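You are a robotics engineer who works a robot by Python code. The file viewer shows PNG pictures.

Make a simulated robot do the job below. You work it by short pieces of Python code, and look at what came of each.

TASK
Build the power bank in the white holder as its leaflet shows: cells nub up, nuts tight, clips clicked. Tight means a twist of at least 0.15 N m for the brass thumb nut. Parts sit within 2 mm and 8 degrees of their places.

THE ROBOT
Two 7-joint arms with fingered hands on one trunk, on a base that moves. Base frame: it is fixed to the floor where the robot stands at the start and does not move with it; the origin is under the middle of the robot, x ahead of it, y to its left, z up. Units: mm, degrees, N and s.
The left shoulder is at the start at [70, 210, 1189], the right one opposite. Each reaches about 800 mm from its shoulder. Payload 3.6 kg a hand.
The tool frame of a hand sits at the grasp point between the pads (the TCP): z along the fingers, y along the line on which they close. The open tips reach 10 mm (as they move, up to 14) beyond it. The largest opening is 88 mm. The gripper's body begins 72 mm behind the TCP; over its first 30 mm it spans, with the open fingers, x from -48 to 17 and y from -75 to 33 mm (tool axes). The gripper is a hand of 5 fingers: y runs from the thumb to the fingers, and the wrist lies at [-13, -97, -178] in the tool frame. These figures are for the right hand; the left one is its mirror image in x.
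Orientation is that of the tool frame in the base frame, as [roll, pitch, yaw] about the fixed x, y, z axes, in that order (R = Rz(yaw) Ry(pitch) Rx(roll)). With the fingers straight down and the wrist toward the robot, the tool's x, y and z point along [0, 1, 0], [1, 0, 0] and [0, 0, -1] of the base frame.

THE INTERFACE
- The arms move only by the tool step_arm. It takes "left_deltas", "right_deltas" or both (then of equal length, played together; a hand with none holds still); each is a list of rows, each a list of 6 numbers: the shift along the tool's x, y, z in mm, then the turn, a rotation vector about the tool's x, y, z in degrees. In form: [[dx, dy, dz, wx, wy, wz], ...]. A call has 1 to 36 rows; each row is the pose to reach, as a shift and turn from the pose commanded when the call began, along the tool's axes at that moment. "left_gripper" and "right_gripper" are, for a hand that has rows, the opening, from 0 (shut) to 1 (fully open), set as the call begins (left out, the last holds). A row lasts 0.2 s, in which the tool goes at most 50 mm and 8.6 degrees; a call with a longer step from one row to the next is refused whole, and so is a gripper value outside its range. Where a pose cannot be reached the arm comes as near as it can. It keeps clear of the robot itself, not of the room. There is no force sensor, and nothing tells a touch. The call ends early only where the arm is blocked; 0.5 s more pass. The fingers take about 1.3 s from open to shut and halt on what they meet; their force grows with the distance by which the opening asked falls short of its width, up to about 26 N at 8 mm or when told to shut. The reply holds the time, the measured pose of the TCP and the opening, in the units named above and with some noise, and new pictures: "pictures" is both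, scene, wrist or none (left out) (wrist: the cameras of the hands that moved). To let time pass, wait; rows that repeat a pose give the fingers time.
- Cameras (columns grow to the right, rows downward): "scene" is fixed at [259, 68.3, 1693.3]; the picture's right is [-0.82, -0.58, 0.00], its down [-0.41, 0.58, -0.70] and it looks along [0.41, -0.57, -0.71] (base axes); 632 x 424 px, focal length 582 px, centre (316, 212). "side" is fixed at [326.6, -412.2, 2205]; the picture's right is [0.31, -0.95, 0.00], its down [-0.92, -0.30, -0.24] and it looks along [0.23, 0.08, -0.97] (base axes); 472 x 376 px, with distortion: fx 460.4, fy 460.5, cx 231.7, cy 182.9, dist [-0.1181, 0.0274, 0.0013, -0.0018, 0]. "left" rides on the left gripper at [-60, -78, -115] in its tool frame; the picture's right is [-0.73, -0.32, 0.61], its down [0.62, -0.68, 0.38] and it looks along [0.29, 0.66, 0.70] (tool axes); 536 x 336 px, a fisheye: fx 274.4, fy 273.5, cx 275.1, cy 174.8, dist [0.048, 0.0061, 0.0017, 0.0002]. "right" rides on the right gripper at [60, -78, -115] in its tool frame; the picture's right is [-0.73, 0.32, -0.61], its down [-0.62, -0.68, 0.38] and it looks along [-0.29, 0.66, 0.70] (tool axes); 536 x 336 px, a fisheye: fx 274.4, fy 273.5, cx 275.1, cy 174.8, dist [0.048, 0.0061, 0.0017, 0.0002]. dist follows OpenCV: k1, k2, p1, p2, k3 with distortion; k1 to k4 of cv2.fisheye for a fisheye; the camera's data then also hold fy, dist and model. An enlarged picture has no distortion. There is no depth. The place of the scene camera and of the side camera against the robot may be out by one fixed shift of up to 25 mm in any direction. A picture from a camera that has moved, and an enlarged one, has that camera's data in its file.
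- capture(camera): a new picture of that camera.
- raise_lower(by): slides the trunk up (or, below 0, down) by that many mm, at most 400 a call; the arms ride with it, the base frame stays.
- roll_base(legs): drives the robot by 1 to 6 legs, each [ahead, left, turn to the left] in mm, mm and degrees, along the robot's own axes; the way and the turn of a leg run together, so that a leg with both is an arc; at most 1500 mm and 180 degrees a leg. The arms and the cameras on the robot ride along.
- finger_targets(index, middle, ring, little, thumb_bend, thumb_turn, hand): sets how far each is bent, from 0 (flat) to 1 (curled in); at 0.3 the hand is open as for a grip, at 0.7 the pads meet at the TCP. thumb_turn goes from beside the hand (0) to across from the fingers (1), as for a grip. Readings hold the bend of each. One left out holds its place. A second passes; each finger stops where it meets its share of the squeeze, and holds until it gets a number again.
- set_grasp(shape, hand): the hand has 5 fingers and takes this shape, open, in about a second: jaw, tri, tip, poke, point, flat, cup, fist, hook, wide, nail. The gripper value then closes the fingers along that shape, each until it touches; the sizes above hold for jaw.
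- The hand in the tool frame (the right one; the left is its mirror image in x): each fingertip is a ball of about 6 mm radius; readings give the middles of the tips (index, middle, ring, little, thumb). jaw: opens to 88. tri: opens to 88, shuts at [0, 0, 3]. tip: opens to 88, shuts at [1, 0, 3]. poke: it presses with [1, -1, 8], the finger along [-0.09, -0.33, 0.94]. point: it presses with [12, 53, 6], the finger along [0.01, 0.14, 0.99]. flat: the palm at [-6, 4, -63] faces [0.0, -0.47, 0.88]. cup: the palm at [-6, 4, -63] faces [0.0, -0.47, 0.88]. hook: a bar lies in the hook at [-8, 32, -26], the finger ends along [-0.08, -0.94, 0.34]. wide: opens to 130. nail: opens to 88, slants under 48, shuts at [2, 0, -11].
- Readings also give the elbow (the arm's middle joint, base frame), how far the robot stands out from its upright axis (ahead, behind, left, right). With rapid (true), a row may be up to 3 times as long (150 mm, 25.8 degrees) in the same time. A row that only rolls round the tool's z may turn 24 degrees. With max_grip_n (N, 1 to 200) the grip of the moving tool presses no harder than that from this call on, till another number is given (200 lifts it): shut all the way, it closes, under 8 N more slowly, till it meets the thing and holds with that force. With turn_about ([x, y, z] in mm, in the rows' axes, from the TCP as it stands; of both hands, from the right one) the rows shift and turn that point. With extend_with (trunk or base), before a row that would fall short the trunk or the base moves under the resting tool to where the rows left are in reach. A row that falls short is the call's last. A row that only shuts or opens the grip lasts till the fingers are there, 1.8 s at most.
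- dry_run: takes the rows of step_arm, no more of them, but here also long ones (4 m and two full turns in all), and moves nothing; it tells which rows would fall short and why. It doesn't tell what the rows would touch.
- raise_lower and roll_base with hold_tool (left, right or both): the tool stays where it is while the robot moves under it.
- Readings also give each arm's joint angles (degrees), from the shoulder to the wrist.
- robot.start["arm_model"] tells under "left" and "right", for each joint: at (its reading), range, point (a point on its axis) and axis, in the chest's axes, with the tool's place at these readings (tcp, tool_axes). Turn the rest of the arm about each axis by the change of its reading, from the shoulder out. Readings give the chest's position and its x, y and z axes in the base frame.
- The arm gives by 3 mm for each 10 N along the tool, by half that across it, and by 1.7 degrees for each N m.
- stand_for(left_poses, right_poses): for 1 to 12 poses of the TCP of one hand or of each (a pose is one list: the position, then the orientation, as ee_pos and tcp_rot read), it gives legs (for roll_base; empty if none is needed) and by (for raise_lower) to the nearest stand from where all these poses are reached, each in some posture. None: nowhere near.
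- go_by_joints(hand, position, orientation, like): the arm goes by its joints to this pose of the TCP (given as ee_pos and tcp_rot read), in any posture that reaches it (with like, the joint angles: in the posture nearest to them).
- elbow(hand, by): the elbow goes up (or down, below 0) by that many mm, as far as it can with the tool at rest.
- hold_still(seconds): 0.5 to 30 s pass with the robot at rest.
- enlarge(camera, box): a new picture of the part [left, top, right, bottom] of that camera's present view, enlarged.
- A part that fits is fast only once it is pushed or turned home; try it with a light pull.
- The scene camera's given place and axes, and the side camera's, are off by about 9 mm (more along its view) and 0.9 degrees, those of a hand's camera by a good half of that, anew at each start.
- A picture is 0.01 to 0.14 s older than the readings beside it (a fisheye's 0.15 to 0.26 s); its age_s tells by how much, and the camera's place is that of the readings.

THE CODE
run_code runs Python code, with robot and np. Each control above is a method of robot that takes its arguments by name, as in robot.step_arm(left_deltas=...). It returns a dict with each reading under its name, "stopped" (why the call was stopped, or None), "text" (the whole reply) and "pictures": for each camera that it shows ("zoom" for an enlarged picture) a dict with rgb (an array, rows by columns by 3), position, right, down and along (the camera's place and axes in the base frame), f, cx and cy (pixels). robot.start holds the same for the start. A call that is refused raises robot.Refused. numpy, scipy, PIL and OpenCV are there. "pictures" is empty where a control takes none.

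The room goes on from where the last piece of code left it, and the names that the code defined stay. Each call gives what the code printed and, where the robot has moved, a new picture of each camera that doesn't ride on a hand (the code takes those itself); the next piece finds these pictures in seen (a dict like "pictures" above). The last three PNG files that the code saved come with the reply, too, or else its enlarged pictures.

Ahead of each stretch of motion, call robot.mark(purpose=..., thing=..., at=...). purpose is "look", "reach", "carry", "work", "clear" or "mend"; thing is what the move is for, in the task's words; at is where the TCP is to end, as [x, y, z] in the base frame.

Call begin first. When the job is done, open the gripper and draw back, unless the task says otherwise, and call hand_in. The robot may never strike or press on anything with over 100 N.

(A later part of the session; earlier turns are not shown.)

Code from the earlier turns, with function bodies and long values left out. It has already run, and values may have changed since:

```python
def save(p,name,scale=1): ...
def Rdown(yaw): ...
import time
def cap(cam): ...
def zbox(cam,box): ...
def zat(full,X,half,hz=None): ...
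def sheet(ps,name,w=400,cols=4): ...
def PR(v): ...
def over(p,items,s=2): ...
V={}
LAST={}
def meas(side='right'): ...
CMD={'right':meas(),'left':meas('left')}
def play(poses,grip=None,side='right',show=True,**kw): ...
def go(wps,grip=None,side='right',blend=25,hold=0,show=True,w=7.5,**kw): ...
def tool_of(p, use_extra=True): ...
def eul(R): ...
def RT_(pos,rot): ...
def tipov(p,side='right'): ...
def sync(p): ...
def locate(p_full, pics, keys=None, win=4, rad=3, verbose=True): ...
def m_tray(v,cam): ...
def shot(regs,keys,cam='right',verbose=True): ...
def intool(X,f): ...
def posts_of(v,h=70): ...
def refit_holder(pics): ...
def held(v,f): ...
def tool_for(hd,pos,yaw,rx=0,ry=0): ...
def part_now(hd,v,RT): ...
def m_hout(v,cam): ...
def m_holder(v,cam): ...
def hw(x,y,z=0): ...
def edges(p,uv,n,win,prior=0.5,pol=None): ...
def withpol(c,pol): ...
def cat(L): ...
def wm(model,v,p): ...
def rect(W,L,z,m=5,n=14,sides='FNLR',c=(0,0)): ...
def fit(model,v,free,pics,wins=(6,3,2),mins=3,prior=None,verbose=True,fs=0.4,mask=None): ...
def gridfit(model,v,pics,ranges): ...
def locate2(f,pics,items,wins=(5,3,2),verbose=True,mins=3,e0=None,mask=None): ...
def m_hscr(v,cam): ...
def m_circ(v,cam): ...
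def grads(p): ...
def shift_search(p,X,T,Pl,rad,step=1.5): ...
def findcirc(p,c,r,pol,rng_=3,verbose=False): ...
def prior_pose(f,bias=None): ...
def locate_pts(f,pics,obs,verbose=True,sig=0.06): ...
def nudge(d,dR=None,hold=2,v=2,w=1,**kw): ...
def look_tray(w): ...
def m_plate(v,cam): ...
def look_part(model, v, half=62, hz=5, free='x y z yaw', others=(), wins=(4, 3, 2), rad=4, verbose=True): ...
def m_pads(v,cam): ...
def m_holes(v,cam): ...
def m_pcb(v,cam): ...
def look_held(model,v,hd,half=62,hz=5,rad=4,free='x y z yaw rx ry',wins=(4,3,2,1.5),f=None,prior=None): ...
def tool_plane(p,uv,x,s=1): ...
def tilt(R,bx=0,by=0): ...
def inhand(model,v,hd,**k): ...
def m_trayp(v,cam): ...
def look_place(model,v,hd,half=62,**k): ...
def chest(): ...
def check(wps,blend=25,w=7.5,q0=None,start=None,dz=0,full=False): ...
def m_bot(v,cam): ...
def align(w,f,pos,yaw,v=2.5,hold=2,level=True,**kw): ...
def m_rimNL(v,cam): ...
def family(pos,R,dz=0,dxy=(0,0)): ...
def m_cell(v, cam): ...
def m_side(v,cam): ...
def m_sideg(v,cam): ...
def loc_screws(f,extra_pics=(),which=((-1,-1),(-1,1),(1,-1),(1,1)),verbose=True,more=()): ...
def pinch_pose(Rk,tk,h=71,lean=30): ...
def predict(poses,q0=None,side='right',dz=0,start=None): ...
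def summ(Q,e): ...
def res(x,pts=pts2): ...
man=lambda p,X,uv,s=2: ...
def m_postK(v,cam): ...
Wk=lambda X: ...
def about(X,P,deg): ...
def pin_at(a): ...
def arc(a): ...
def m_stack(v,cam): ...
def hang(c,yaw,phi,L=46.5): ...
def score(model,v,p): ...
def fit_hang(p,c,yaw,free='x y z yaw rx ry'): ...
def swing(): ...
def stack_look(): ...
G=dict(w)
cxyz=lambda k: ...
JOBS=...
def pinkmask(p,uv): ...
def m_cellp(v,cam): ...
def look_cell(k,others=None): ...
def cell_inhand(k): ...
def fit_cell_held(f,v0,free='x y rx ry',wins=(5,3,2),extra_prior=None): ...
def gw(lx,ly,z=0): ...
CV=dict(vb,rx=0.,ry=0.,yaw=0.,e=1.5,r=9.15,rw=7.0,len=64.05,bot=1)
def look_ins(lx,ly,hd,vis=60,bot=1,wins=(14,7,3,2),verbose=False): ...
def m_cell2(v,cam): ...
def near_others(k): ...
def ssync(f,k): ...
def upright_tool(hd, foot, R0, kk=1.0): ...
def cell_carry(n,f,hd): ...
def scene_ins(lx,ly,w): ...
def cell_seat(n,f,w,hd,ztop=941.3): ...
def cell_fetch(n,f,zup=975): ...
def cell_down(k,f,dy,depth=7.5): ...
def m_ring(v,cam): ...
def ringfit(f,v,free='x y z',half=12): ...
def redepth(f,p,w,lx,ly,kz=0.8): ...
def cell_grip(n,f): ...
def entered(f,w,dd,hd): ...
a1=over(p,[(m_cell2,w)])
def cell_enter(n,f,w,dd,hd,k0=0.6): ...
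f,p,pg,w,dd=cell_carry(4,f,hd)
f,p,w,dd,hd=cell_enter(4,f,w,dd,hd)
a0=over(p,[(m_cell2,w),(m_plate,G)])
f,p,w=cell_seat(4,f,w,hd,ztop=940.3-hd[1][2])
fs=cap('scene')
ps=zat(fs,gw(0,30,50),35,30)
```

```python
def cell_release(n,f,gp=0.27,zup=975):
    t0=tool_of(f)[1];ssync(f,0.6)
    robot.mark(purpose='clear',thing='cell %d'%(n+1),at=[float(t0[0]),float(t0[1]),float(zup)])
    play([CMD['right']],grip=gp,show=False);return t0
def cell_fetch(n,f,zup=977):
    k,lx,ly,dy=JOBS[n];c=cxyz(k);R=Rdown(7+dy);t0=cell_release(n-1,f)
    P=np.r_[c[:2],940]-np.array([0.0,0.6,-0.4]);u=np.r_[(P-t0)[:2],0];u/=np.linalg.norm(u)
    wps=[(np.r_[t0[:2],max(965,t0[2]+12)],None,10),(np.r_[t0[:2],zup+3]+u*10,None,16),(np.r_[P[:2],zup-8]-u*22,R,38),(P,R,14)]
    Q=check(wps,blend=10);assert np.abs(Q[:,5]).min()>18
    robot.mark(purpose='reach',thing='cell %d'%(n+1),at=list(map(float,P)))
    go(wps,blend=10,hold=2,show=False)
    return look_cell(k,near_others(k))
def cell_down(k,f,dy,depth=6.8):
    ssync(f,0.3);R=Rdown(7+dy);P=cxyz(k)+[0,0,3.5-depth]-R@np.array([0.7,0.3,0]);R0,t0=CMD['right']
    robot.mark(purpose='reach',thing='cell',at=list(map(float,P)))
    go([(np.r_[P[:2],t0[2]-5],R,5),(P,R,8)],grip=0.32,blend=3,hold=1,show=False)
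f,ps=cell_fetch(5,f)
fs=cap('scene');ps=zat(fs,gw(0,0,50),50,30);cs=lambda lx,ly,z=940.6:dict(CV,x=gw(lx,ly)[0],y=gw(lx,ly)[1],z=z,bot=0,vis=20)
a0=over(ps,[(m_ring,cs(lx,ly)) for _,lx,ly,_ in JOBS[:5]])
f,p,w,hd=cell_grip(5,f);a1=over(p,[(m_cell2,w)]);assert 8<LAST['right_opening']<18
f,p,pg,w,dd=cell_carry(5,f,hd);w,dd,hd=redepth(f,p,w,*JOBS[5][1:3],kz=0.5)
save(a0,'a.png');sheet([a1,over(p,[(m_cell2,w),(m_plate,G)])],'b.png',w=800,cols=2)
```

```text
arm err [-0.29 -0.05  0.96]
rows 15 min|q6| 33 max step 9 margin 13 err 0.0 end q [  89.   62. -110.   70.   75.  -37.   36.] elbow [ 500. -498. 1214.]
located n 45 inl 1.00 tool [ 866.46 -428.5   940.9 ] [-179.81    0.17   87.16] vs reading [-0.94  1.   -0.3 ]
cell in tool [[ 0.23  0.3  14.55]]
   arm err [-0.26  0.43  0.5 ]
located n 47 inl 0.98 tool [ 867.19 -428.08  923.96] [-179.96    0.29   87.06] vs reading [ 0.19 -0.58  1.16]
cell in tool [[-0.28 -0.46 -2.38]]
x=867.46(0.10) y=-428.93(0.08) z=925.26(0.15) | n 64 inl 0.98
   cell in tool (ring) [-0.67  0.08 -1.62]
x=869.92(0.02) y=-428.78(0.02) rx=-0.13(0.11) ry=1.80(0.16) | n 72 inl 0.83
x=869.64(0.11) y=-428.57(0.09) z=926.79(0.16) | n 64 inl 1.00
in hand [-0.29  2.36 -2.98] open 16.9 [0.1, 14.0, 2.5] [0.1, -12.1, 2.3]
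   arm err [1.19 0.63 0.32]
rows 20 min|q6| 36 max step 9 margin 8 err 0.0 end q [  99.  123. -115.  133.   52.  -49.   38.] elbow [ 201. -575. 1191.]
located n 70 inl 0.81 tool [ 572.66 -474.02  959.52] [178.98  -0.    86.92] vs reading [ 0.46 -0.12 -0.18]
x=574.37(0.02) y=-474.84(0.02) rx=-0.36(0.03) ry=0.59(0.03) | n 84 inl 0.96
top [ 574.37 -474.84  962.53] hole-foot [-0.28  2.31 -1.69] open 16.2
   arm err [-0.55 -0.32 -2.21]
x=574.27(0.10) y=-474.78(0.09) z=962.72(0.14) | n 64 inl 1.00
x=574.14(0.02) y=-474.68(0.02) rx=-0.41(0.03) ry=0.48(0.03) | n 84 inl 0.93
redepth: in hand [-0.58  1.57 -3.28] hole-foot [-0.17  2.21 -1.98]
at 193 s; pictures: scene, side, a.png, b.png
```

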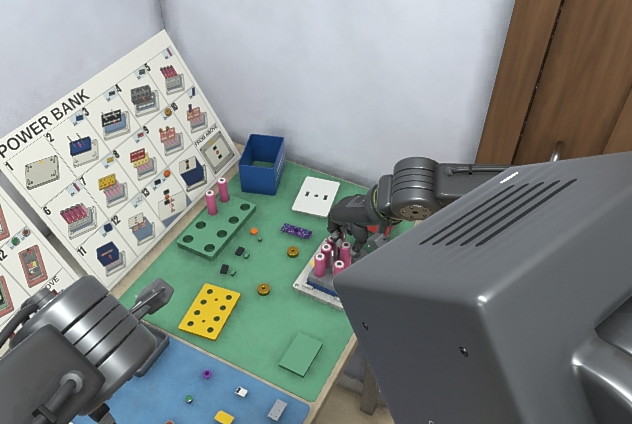

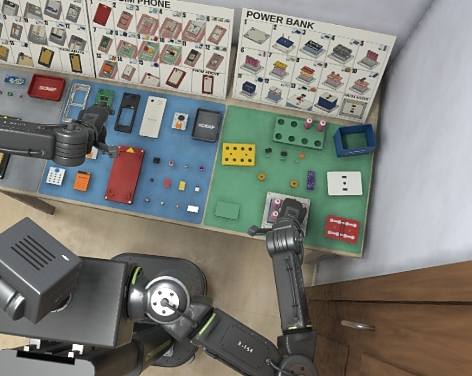

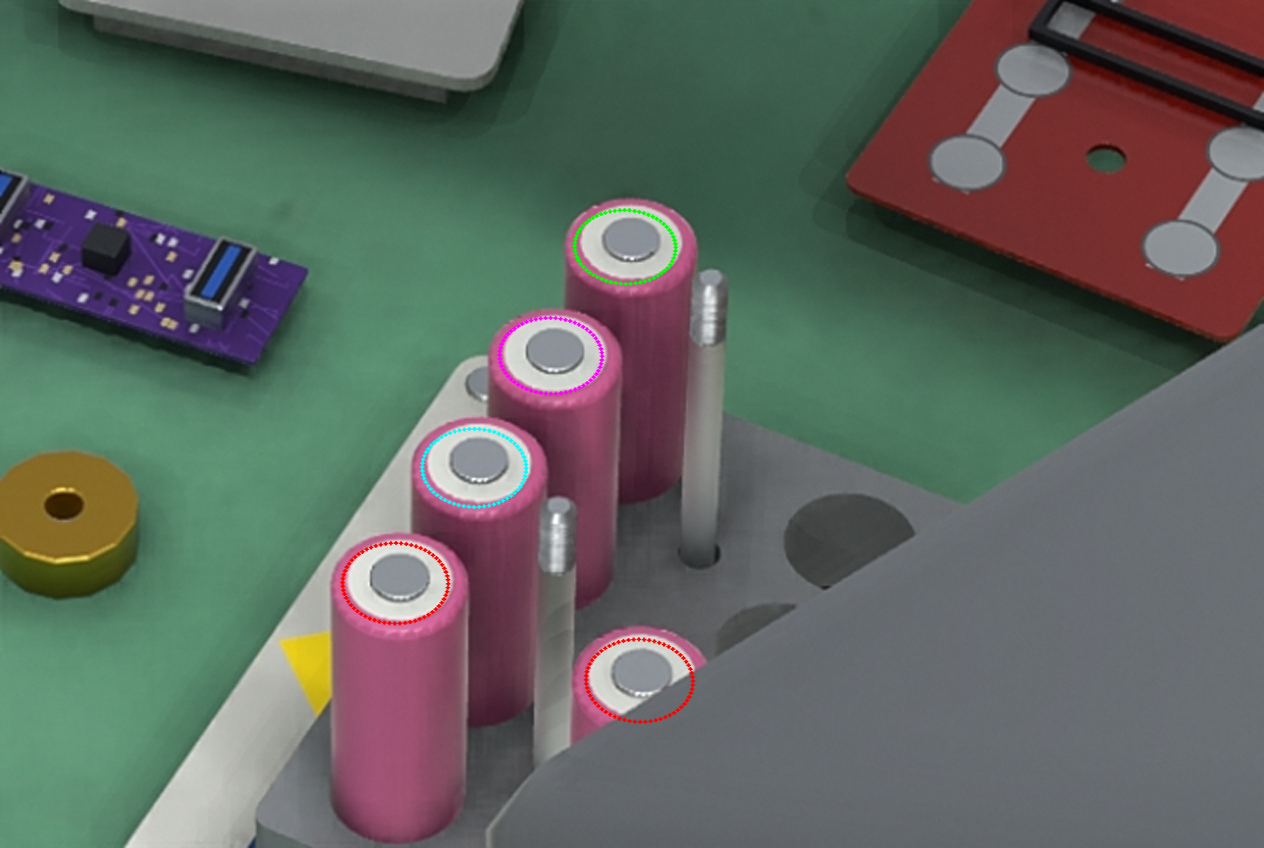

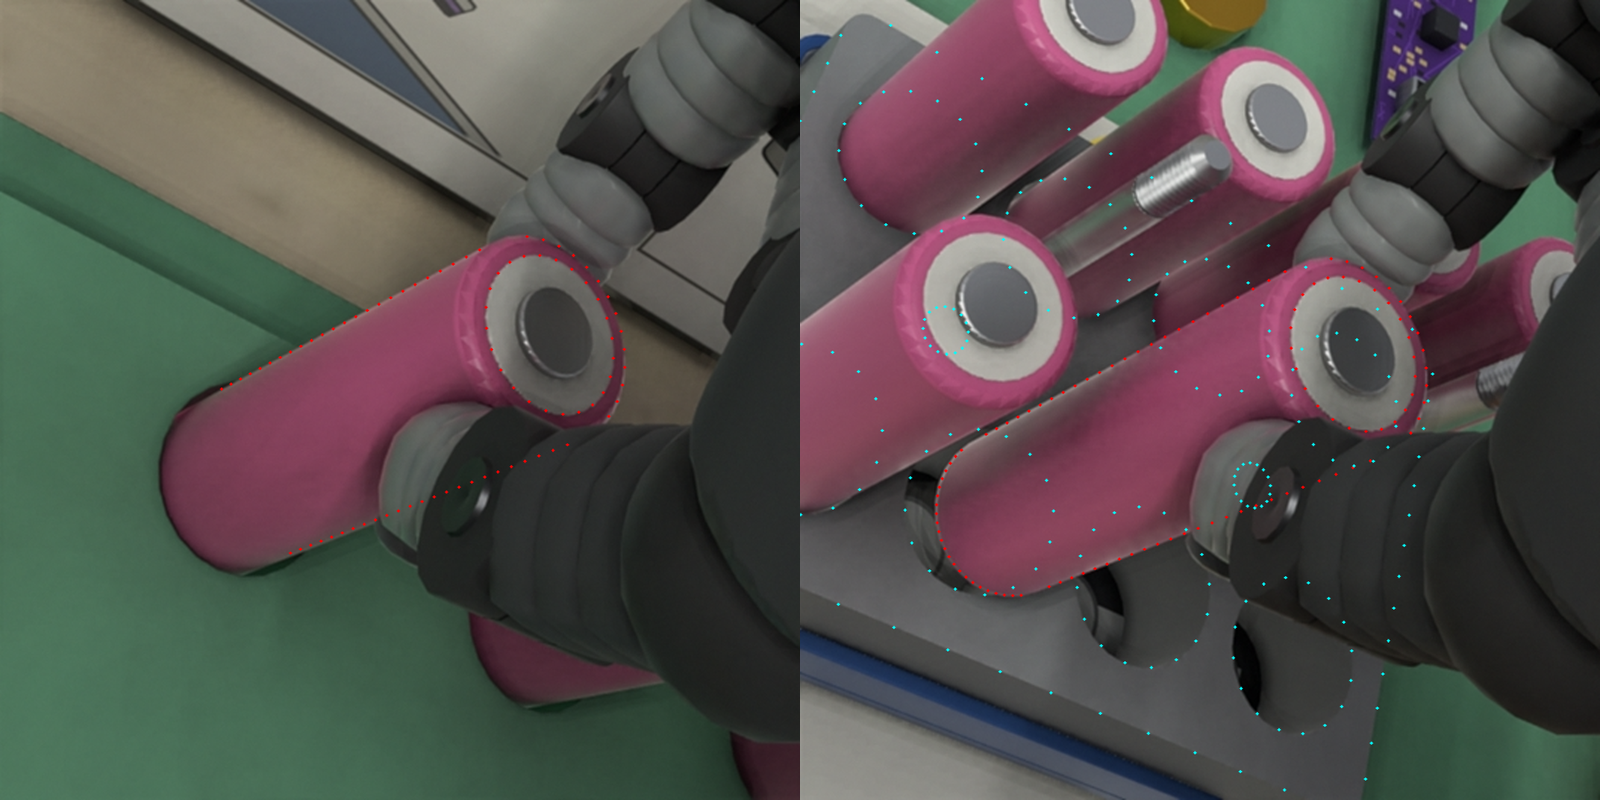

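```python
e_old=f['extra'].copy()
obs=loc_screws(f,[p,pg],which=((-1,-1),(-1,1),(1,1)))
G4=fit(m_plate,G,'x y z yaw',[pg],wins=(5,3,2),mask=lambda p,uv:~pinkmask(p,uv))
G5=fit(m_plate,G,'x y yaw',[pg],wins=(5,3,2),mask=lambda p,uv:~pinkmask(p,uv))
w5=part_now(hd,w,tool_of(f));R,t=PR(w5);ft=t+R@[0,0,-64.05]
for g_ in(G4,G5): print((PR(g_)[0]@[-18,11.5,0]+PR(g_)[1]-ft).round(2))
save(over(pg,[(m_plate,G5)]),'a.png')
for q_ in(f,p,pg): q_['extra']=e_old
```

```text
(-1, -1) r 3.01 q 0.83; (-1, 1) r 2.91 q 0.71; (1, 1) r 3.02 q 1.00; pts 3 max res 0.07 tool [ 572.61 -474.61  959.62] [179.12  -0.12  86.83] vs reading [ 0.41 -0.71 -0.08]
x=592.47(0.05) y=-482.63(0.04) z=896.90(0.12) yaw=6.82(0.05) | n 73 inl 0.78
x=592.51(0.02) y=-482.66(0.03) yaw=6.83(0.05) | n 73 inl 0.78
[-0.17  2.24 -1.98]
[-0.13  2.21 -2.07]
at 193 s; pictures: a.png
```

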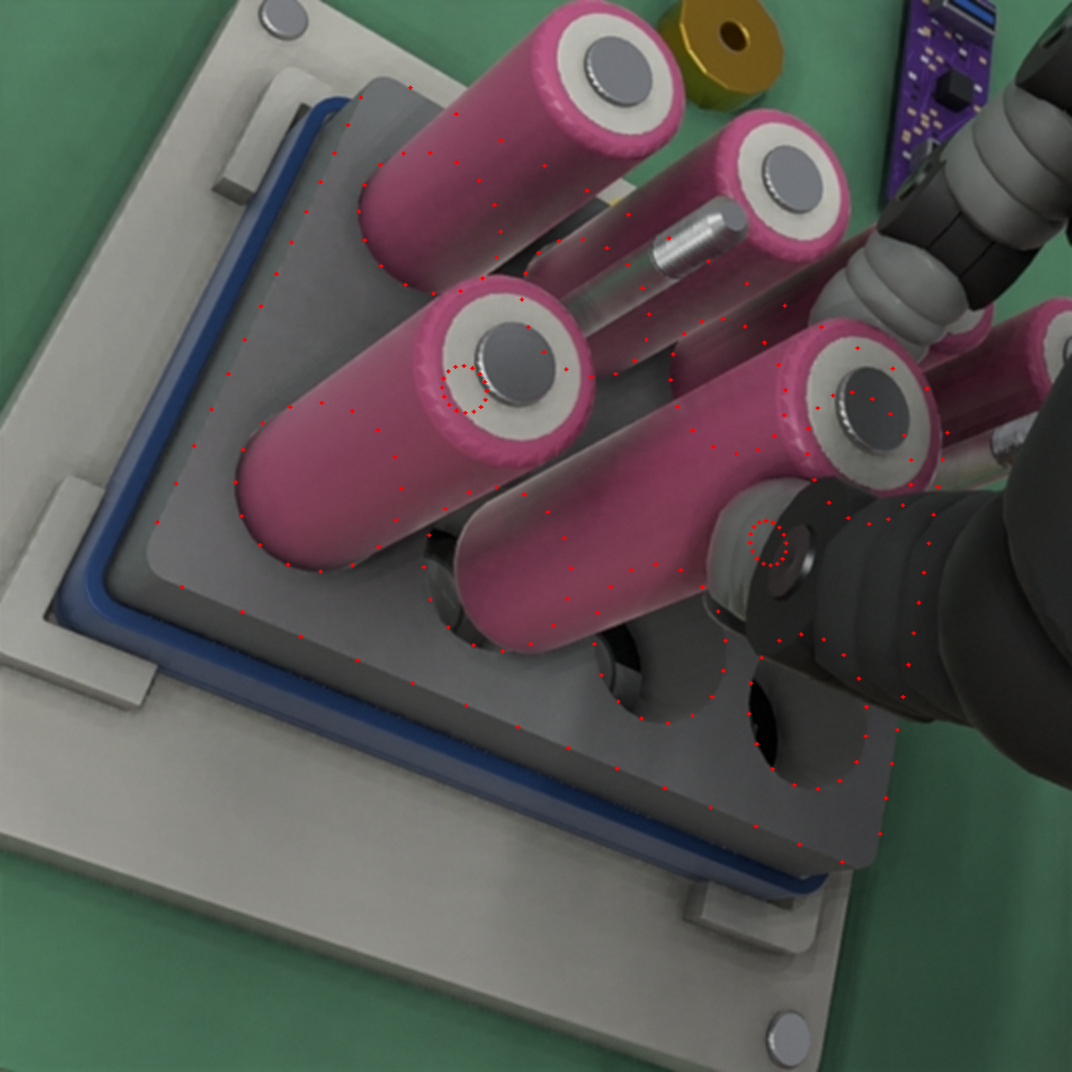

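```python
G.update(x=G5['x'],y=G5['y'],yaw=G5['yaw'],z=896.85)
def look_ins(lx,ly,hd,vis=60,bot=1,wins=(14,7,3,2),verbose=False):
    time.sleep(0.3);f=cap('right');obs=loc_screws(f,which=((-1,-1),(-1,1),(1,1)),verbose=False)
    pg=zat(f,gw(0,0),62,5);pg['extra']=f['extra'];nopink=lambda p,uv:~pinkmask(p,uv)
    if len(obs)>=2:
        g_=fit(m_plate,G,'x y yaw',[pg],wins=(6,3,2),mask=nopink,prior={'x':0.7,'y':0.7,'yaw':0.3});G.update(x=g_['x'],y=g_['y'],yaw=g_['yaw'])
    else: locate2(f,[pg],[(m_plate,G)],e0=f['extra'],wins=(6,4,3,2),mask=nopink)
    v0=part_now(hd,dict(CV,vis=vis,bot=bot),tool_of(f));R,t=PR(v0);p=zat(f,t+R@[0,0,-30],20,40);p['extra']=f['extra']
    w=fit(m_cell2,v0,'x y rx ry',[p],wins=wins,mask=pinkmask);R,t=PR(w);bt=t+R@[0,0,-64.05];dd=gw(lx,ly)-bt
    print('screws',len(obs),'tool-reading',(tool_of(f)[1]-meas()[1]).round(1),'top',t.round(2),'hole-foot',dd.round(2),'open',LAST['right_opening']);return f,p,pg,w,dd
f,p,pg,w,dd=look_ins(-18,11.5,hd)
f,p,w,dd,hd=cell_enter(5,f,w,dd,hd);a0=over(p,[(m_cell2,w),(m_plate,G)]);save(a0,'a.png')
assert entered(f,w,dd,hd)
f,p,w=cell_seat(5,f,w,hd,ztop=941.3-hd[1][2]);a0=over(p,[(m_cell2,w),(m_plate,G)])
f,ps=cell_fetch(6,f)
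f,p,w,hd=cell_grip(6,f);a1=over(p,[(m_cell2,w)]);assert 8<LAST['right_opening']<18.5
f,p,pg,w,dd=cell_carry(6,f,hd);w,dd,hd=redepth(f,p,w,*JOBS[6][1:3],kz=0.5)
sheet([a0,a1,over(p,[(m_cell2,w),(m_plate,G)])],'a.png',w=620,cols=3);save(over(pg,[(m_plate,G)]),'b.png')
```

```text
x=592.50(0.03) y=-482.63(0.03) yaw=6.82(0.05) | n 73 inl 0.78
x=574.10(0.02) y=-475.33(0.02) rx=-0.27(0.03) ry=0.67(0.03) | n 83 inl 0.98
screws 3 tool-reading [ 0.4 -0.7 -0.1] top [ 574.1  -475.33  962.92] hole-foot [-0.09  2.28 -2.03] open 16.2
   arm err [-0.61 -0.91 -2.11]
x=592.51(0.03) y=-482.61(0.03) yaw=6.82(0.05) | n 77 inl 0.81
x=573.57(0.02) y=-472.62(0.02) rx=-0.24(0.03) ry=0.53(0.03) | n 80 inl 0.94
screws 3 tool-reading [ 0.2 -0.6 -0.4] top [ 573.57 -472.62  962.04] hole-foot [ 0.31 -0.44 -1.14] open 16.2
   arm err [-0.41  0.45 -0.56]
x=592.53(0.03) y=-482.58(0.03) yaw=6.83(0.05) | n 65 inl 0.85
x=574.12(0.02) y=-473.42(0.02) rx=0.20(0.14) ry=0.98(0.15) | n 59 inl 0.95
screws 3 tool-reading [0.1 0.2 0.5] top [ 574.12 -473.42  958.1 ] hole-foot [ 0.27 -0.11  2.79] open 16.4
in-hand shift [0.25 0.14 0.  ]
   arm err [ 0.09 -0.6   0.6 ]
x=592.41(0.03) y=-482.60(0.03) yaw=6.85(0.05) | n 60 inl 0.75
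x=573.37(0.03) y=-473.30(0.02) rx=0.34(0.17) ry=0.68(0.18) | n 44 inl 1.00
screws 3 tool-reading [-0.3 -0.5 -0. ] top [ 573.37 -473.3   944.5 ] hole-foot [ 0.55 -0.4  16.39] open 16.4
in-hand shift [0.22 0.11 0.  ]
   arm err [ 0.11  0.04 -0.08]
rows 14 min|q6| 36 max step 14 margin 10 err 0.0 end q [  88.   60. -111.   53.  119.  -36.  -24.] elbow [ 504. -492. 1207.]
located n 42 inl 0.98 tool [ 873.19 -466.77  941.1 ] [179.79   0.21 107.02] vs reading [ 0.09  2.03 -0.1 ]
cell in tool [[-0.69 -1.94 14.67]]
   arm err [1.58 1.86 0.7 ]
located n 51 inl 0.96 tool [ 871.12 -469.21  923.47] [179.93   0.13 107.03] vs reading [ 0.72  1.19 -0.63]
cell in tool [[ 0.98  0.82 -2.96]]
x=871.83(0.12) y=-468.09(0.04) z=926.14(0.14) | n 64 inl 1.00
   cell in tool (ring) [ 0.9   0.96 -2.75]
x=871.88(0.02) y=-468.58(0.02) rx=-0.32(0.07) ry=0.22(0.19) | n 63 inl 0.97
x=871.61(0.12) y=-468.48(0.04) z=926.81(0.14) | n 64 inl 1.00
in hand [ 0.63  0.57 -3.51] open 15.9 [-0.2, 12.7, 3.6] [-0.4, -12.1, 1.7]
   arm err [ 0.01 -0.57 -0.21]
rows 20 min|q6| 34 max step 11 margin 20 err 0.0 end q [ 107.  125. -116.  122.   80.  -49.   -7.] elbow [ 198. -570. 1167.]
x=592.40(0.03) y=-482.42(0.03) yaw=6.92(0.05) | n 74 inl 0.84
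x=576.21(0.02) y=-497.73(0.02) rx=-0.33(0.03) ry=0.14(0.03) | n 84 inl 0.94
screws 3 tool-reading [-0.5  0.5 -0.3] top [ 576.21 -497.73  964.46] hole-foot [-0.14  2.09 -3.56] open 15.8
   arm err [-0.83 -0.79 -0.34]
x=576.72(0.12) y=-497.82(0.04) z=963.92(0.14) | n 64 inl 1.00
x=576.27(0.02) y=-497.75(0.02) rx=-0.32(0.03) ry=0.16(0.03) | n 84 inl 0.94
redepth: in hand [ 0.83  0.53 -3.44] hole-foot [-0.17  2.1  -3.49]
at 209 s; pictures: scene, side, a.png, b.png
```

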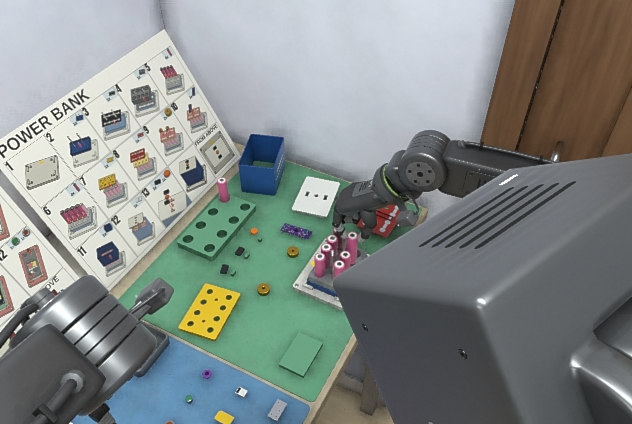

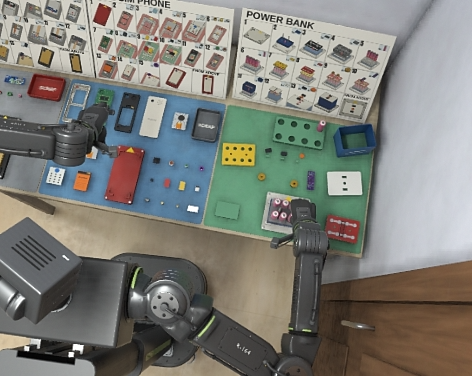

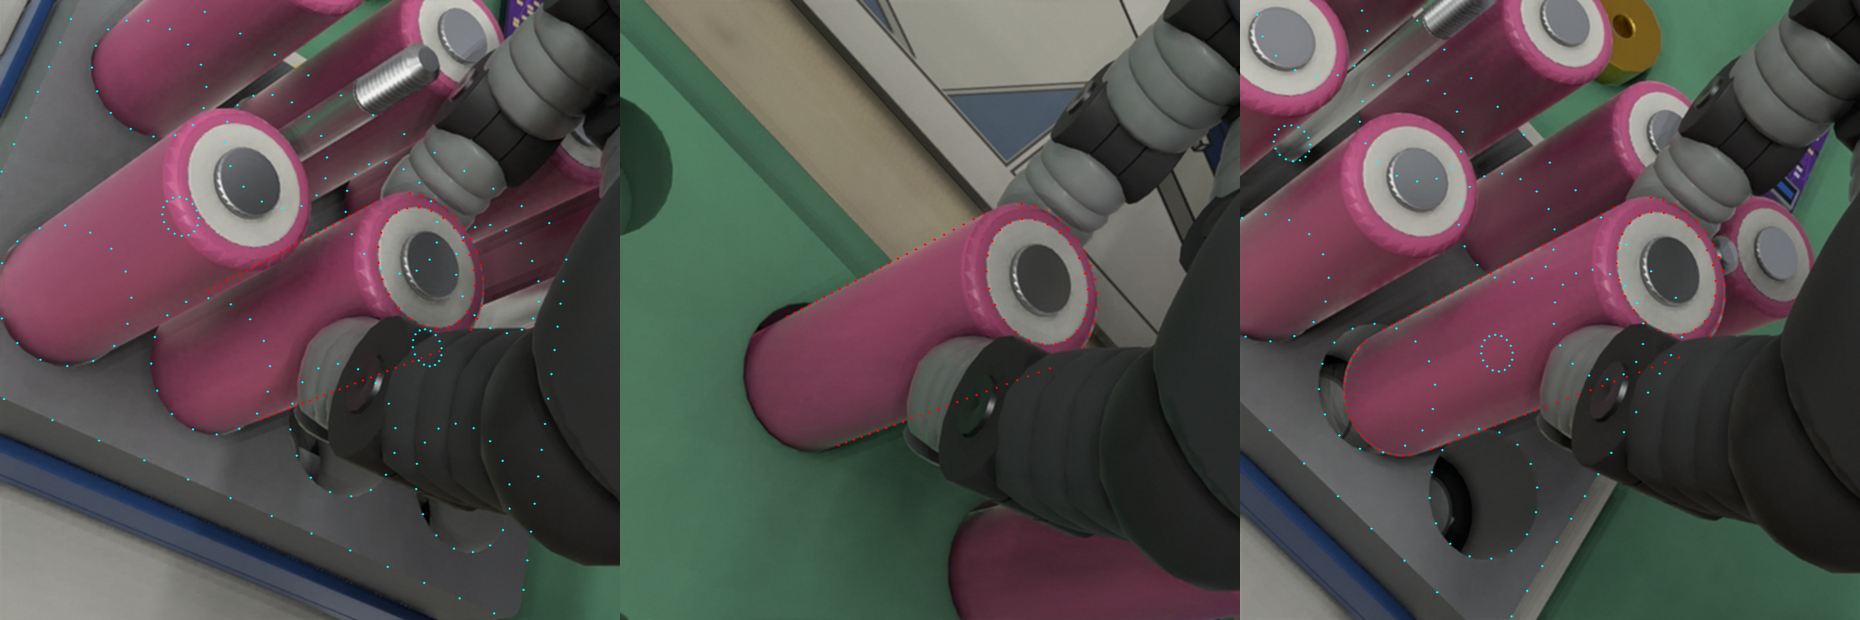

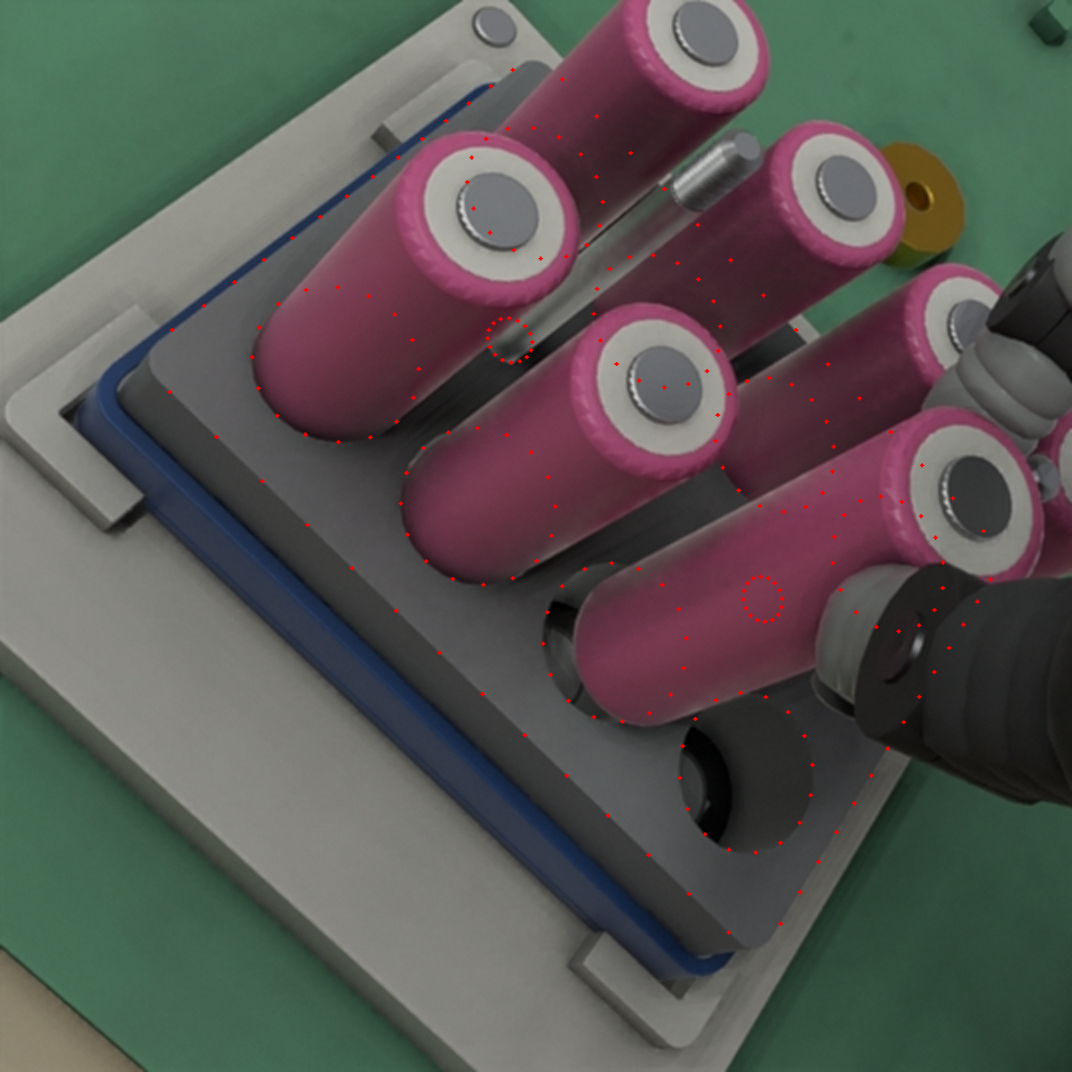

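```python
f,p,w,dd,hd=cell_enter(6,f,w,dd,hd);a0=over(p,[(m_cell2,w),(m_plate,G)]);save(a0,'a.png')
assert entered(f,w,dd,hd)
f,p,w=cell_seat(6,f,w,hd,ztop=941.3-hd[1][2]);a0=over(p,[(m_cell2,w),(m_plate,G)])
f,ps=cell_fetch(7,f)
f,p,w,hd=cell_grip(7,f);a1=over(p,[(m_cell2,w)]);assert 8<LAST['right_opening']<18.5
def cell_carry(n,f,hd):
    k,lx,ly,dy=JOBS[n];ssync(f,0.7);R0,t0=CMD['right'];hp=gw(lx,ly);R=Rdown(7+dy)
    P,R=upright_tool(hd,hp+[0,0,4.5],R,0.6);P=P+np.array([0.7,0.3,0])
    wps=[(t0+[0,0,18],None,8),(t0+[0,0,75],None,22),(t0+[-40,0,104],None,36),(P+[0,0,66],R,36),(P+[0,0,20],R,14),(P,R,10)]
    Q=check(wps,blend=14);assert np.abs(Q[:,5]).min()>18
    robot.mark(purpose='carry',thing='cell %d'%(n+1),at=list(map(float,P)))
    go(wps,blend=14,hold=2,show=False)
    f,p,pg,w,dd=look_ins(lx,ly,hd);print('   arm err',(tool_of(f)[1]-P).round(2));return f,p,pg,w,dd
f,p,pg,w,dd=cell_carry(7,f,hd);w,dd,hd=redepth(f,p,w,*JOBS[7][1:3],kz=0.5)
sheet([a0,a1,over(p,[(m_cell2,w),(m_plate,G)])],'a.png',w=620,cols=3);save(over(pg,[(m_plate,G)]),'b.png');print(LAST['right_joint angles'],LAST['right_elbow'])
```

```text
arm err [-0.83 -0.79 -0.34]
x=592.38(0.03) y=-482.46(0.02) yaw=6.91(0.04) | n 84 inl 0.76
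x=575.83(0.02) y=-495.94(0.02) rx=-0.40(0.03) ry=0.07(0.03) | n 81 inl 0.94
screws 3 tool-reading [ 0.6 -0.9 -0.7] top [ 575.83 -495.94  962.33] hole-foot [ 0.14  0.35 -1.43] open 15.8
   arm err [-0.26 -0.3  -0.27]
x=592.39(0.03) y=-482.45(0.03) yaw=6.89(0.05) | n 73 inl 0.82
x=575.78(0.02) y=-495.19(0.02) rx=-0.39(0.10) ry=0.55(0.20) | n 54 inl 0.94
screws 3 tool-reading [ 0.2 -0.1  0.6] top [ 575.78 -495.19  958.62] hole-foot [ 0.73 -0.4   2.28] open 15.8
in-hand shift [0.02 0.02 0.  ]
   arm err [-0.21  0.38  1.12]
x=592.33(0.03) y=-482.46(0.03) yaw=6.95(0.05) | n 65 inl 0.85
x=575.53(0.02) y=-496.22(0.02) rx=0.04(0.10) ry=0.38(0.20) | n 44 inl 0.93
screws 3 tool-reading [ 0.1 -0.4  0.5] top [ 575.53 -496.22  945.51] hole-foot [ 0.75  0.12 15.38] open 15.5
in-hand shift [-0.01  0.   -0.  ]
   arm err [-0.37 -0.16  0.78]
rows 14 min|q6| 31 max step 12 margin 17 err 0.0 end q [  94.   60. -124.   53.  107.  -31.    6.] elbow [ 506. -491. 1220.]
located n 43 inl 1.00 tool [ 877.65 -506.02  940.71] [179.63  -0.1   87.1 ] vs reading [ 1.25  0.78 -0.19]
cell in tool [[-1.85 -1.12 14.24]]
   arm err [1.12 2.37 0.31]
located n 52 inl 0.88 tool [ 877.92 -508.32  924.21] [179.64  -0.    87.04] vs reading [-0.28  0.68 -0.29]
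cell in tool [[ 0.45 -1.4  -2.26]]
x=876.81(0.10) y=-508.01(0.08) z=926.02(0.14) | n 64 inl 1.00
   cell in tool (ring) [ 0.31 -1.2  -1.95]
x=878.23(0.02) y=-507.95(0.02) rx=-0.48(0.11) ry=1.33(0.14) | n 68 inl 0.94
x=878.10(0.10) y=-507.83(0.08) z=926.71(0.15) | n 64 inl 1.00
in hand [ 0.6   0.02 -2.7 ] open 12.7 [1.5, 12.0, 3.7] [-0.3, -14.7, 2.5]
   arm err [ 2.   -0.08  0.6 ]
rows 20 min|q6| 30 max step 11 margin 16 err 0.0 end q [ 115.  128. -119.  125.   62.  -55.   19.] elbow [ 189. -561. 1139.]
x=592.30(0.03) y=-482.48(0.03) yaw=6.93(0.05) | n 63 inl 0.78
x=578.42(0.02) y=-517.94(0.02) rx=0.11(0.03) ry=1.05(0.03) | n 76 inl 0.97
screws 3 tool-reading [ 1.   0.1 -2.1] top [ 578.42 -517.94  965.44] hole-foot [ 1.34 -1.08 -4.55] open 13.7
   arm err [-1.42  0.73  0.04]
x=578.65(0.11) y=-518.08(0.08) z=965.17(0.15) | n 60 inl 0.98
x=578.37(0.02) y=-517.91(0.02) rx=0.10(0.04) ry=1.02(0.03) | n 74 inl 0.99
redepth: in hand [ 0.33 -0.3  -2.77] hole-foot [ 1.36 -1.11 -4.61]
[115.4, 128.9, -118.5, 125.9, 61.4, -56.6, 18.9] [184.5, -560.8, 1135.6]
at 225 s; pictures: scene, side, a.png, b.png
```

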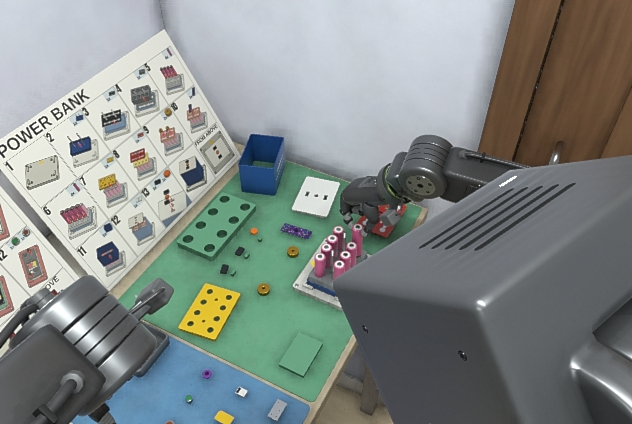

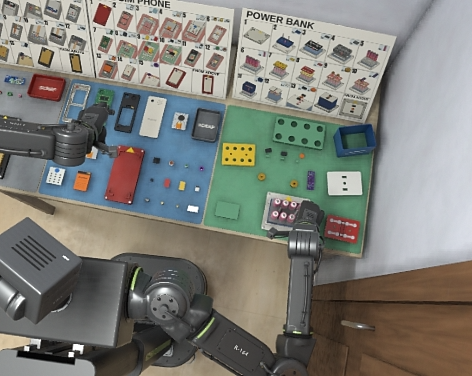

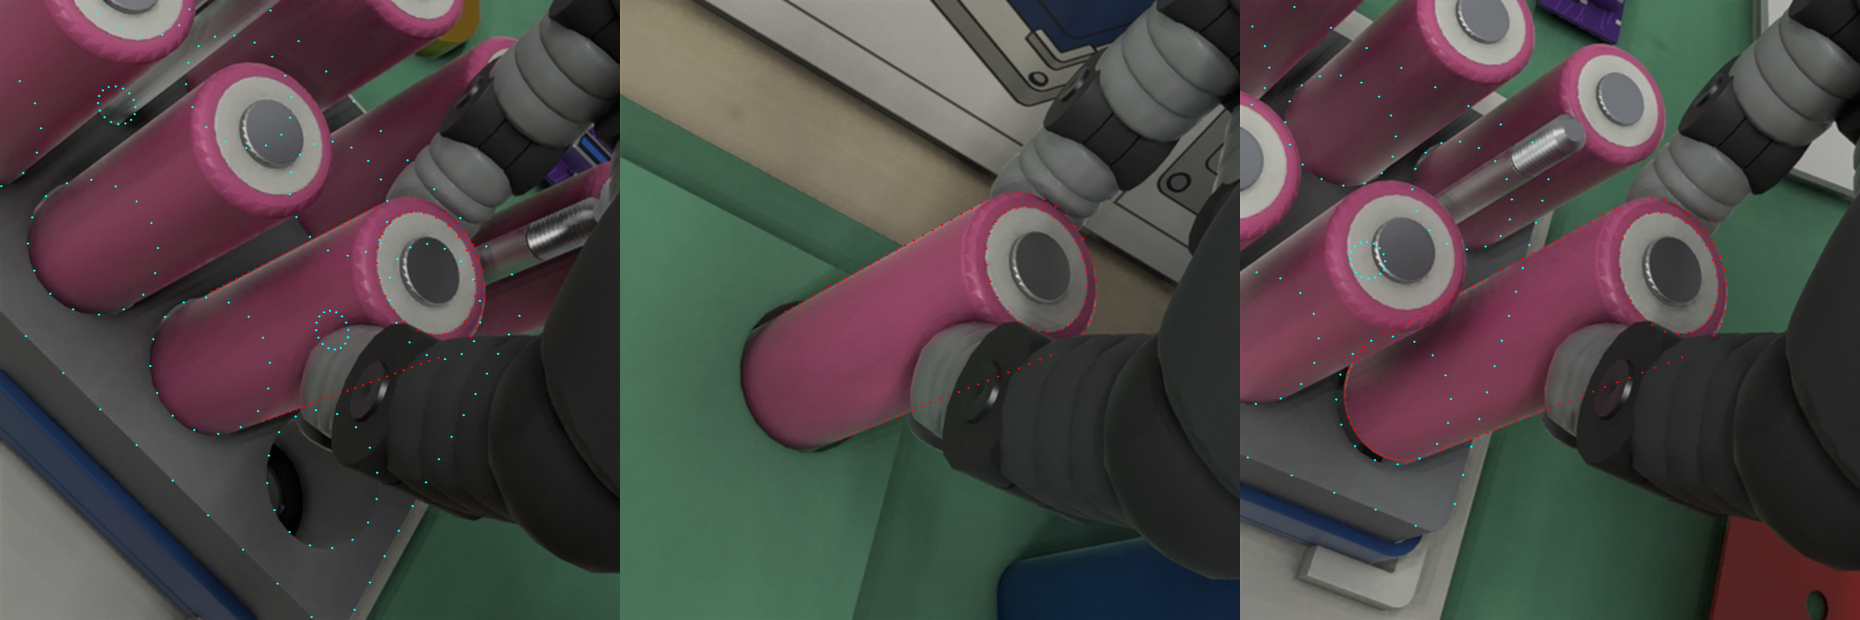

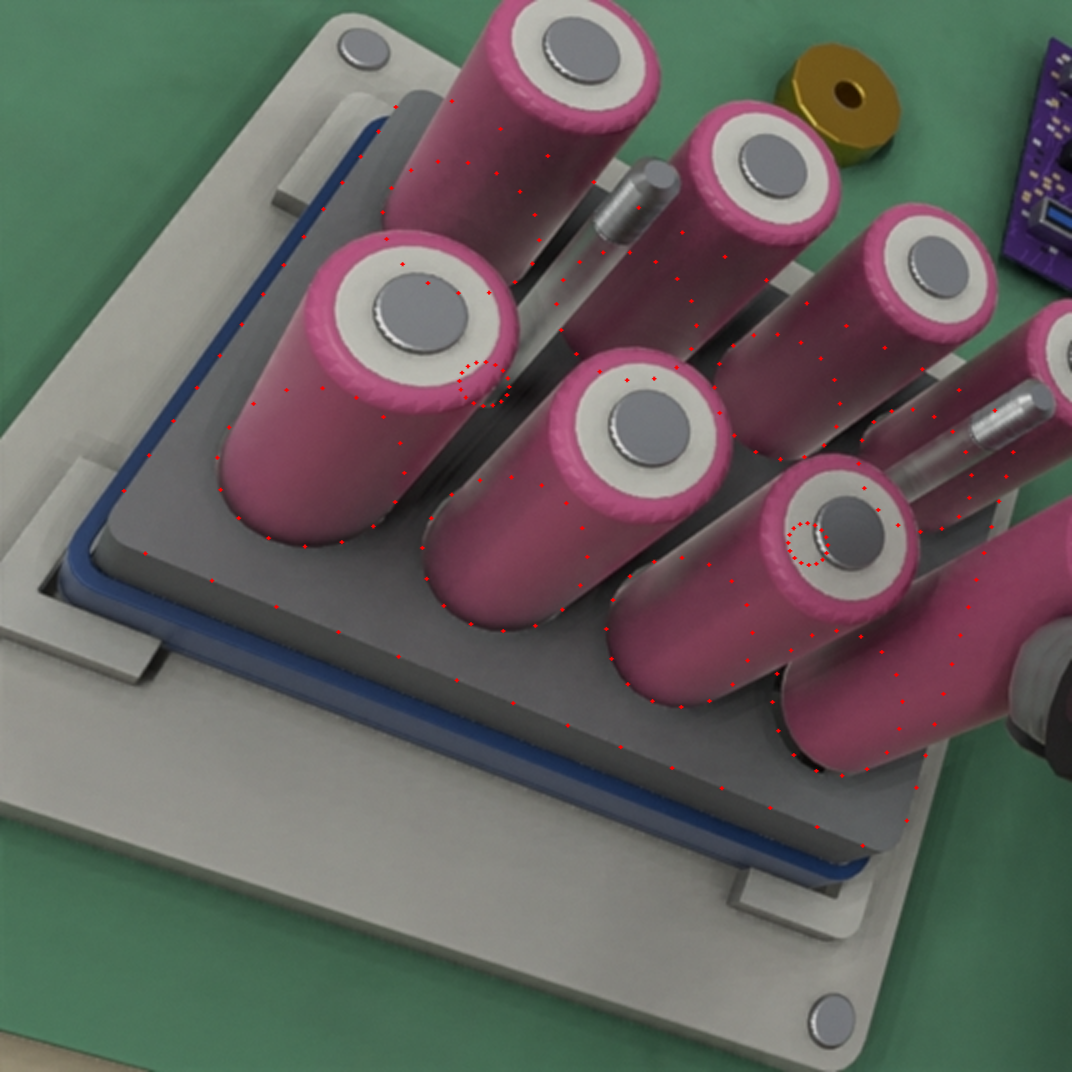

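```python
f,p,w,dd,hd=cell_enter(7,f,w,dd,hd);a0=over(p,[(m_cell2,w),(m_plate,G)]);save(a0,'a.png')
assert entered(f,w,dd,hd)
f,p,w=cell_seat(7,f,w,hd,ztop=941.0-hd[1][2]);save(over(p,[(m_cell2,w),(m_plate,G)]),'a.png')
fs=cap('scene');vy=V['yellow'];py=zat(fs,[vy['x'],vy['y'],vy['z']],65,8);save(over(py,[(m_plate,vy)]),'b.png')
pl=zbox('scene',[60,130,200,235]);save(pl,'c.png',2)
```

```text
arm err [-1.42  0.73  0.04]
x=592.32(0.03) y=-482.49(0.02) yaw=6.95(0.05) | n 59 inl 0.85
x=578.95(0.02) y=-518.23(0.02) rx=0.09(0.03) ry=1.03(0.03) | n 76 inl 1.00
screws 3 tool-reading [-0.1 -0.3 -0.7] top [ 578.95 -518.23  962.29] hole-foot [ 0.83 -0.79 -1.4 ] open 13.7
   arm err [-0.77  0.79 -0.3 ]
x=592.26(0.03) y=-482.52(0.03) yaw=6.95(0.05) | n 62 inl 0.77
x=580.06(0.02) y=-519.12(0.02) rx=0.11(0.03) ry=0.89(0.03) | n 76 inl 0.99
screws 3 tool-reading [-0.3 -0.2  0.1] top [ 580.06 -519.12  961.9 ] hole-foot [-0.5   0.04 -1.  ] open 13.7
   arm err [ 0.3  -0.17 -0.69]
x=592.31(0.03) y=-482.53(0.03) yaw=6.99(0.05) | n 55 inl 0.87
x=580.36(0.02) y=-518.94(0.02) rx=0.98(0.13) ry=1.42(0.14) | n 56 inl 1.00
screws 3 tool-reading [ 0.8  0.2 -2.5] top [ 580.36 -518.94  958.65] hole-foot [-0.14 -1.12  2.22] open 13.8
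in-hand shift [ 0.6  -0.07  0.  ]
   arm err [ 0.84 -0.47  1.16]
x=592.26(0.03) y=-482.51(0.02) yaw=7.00(0.05) | n 51 inl 0.86
x=577.78(0.02) y=-519.94(0.02) rx=1.43(0.15) ry=-0.27(0.16) | n 44 inl 1.00
screws 3 tool-reading [ 0.5  0.  -0.4] top [ 577.78 -519.94  944.07] hole-foot [ 0.51 -0.61 16.81] open 13.2
in-hand shift [ 0.13 -0.15 -0.  ]
at 230 s; pictures: scene, side, a.png, b.png, c.png
```

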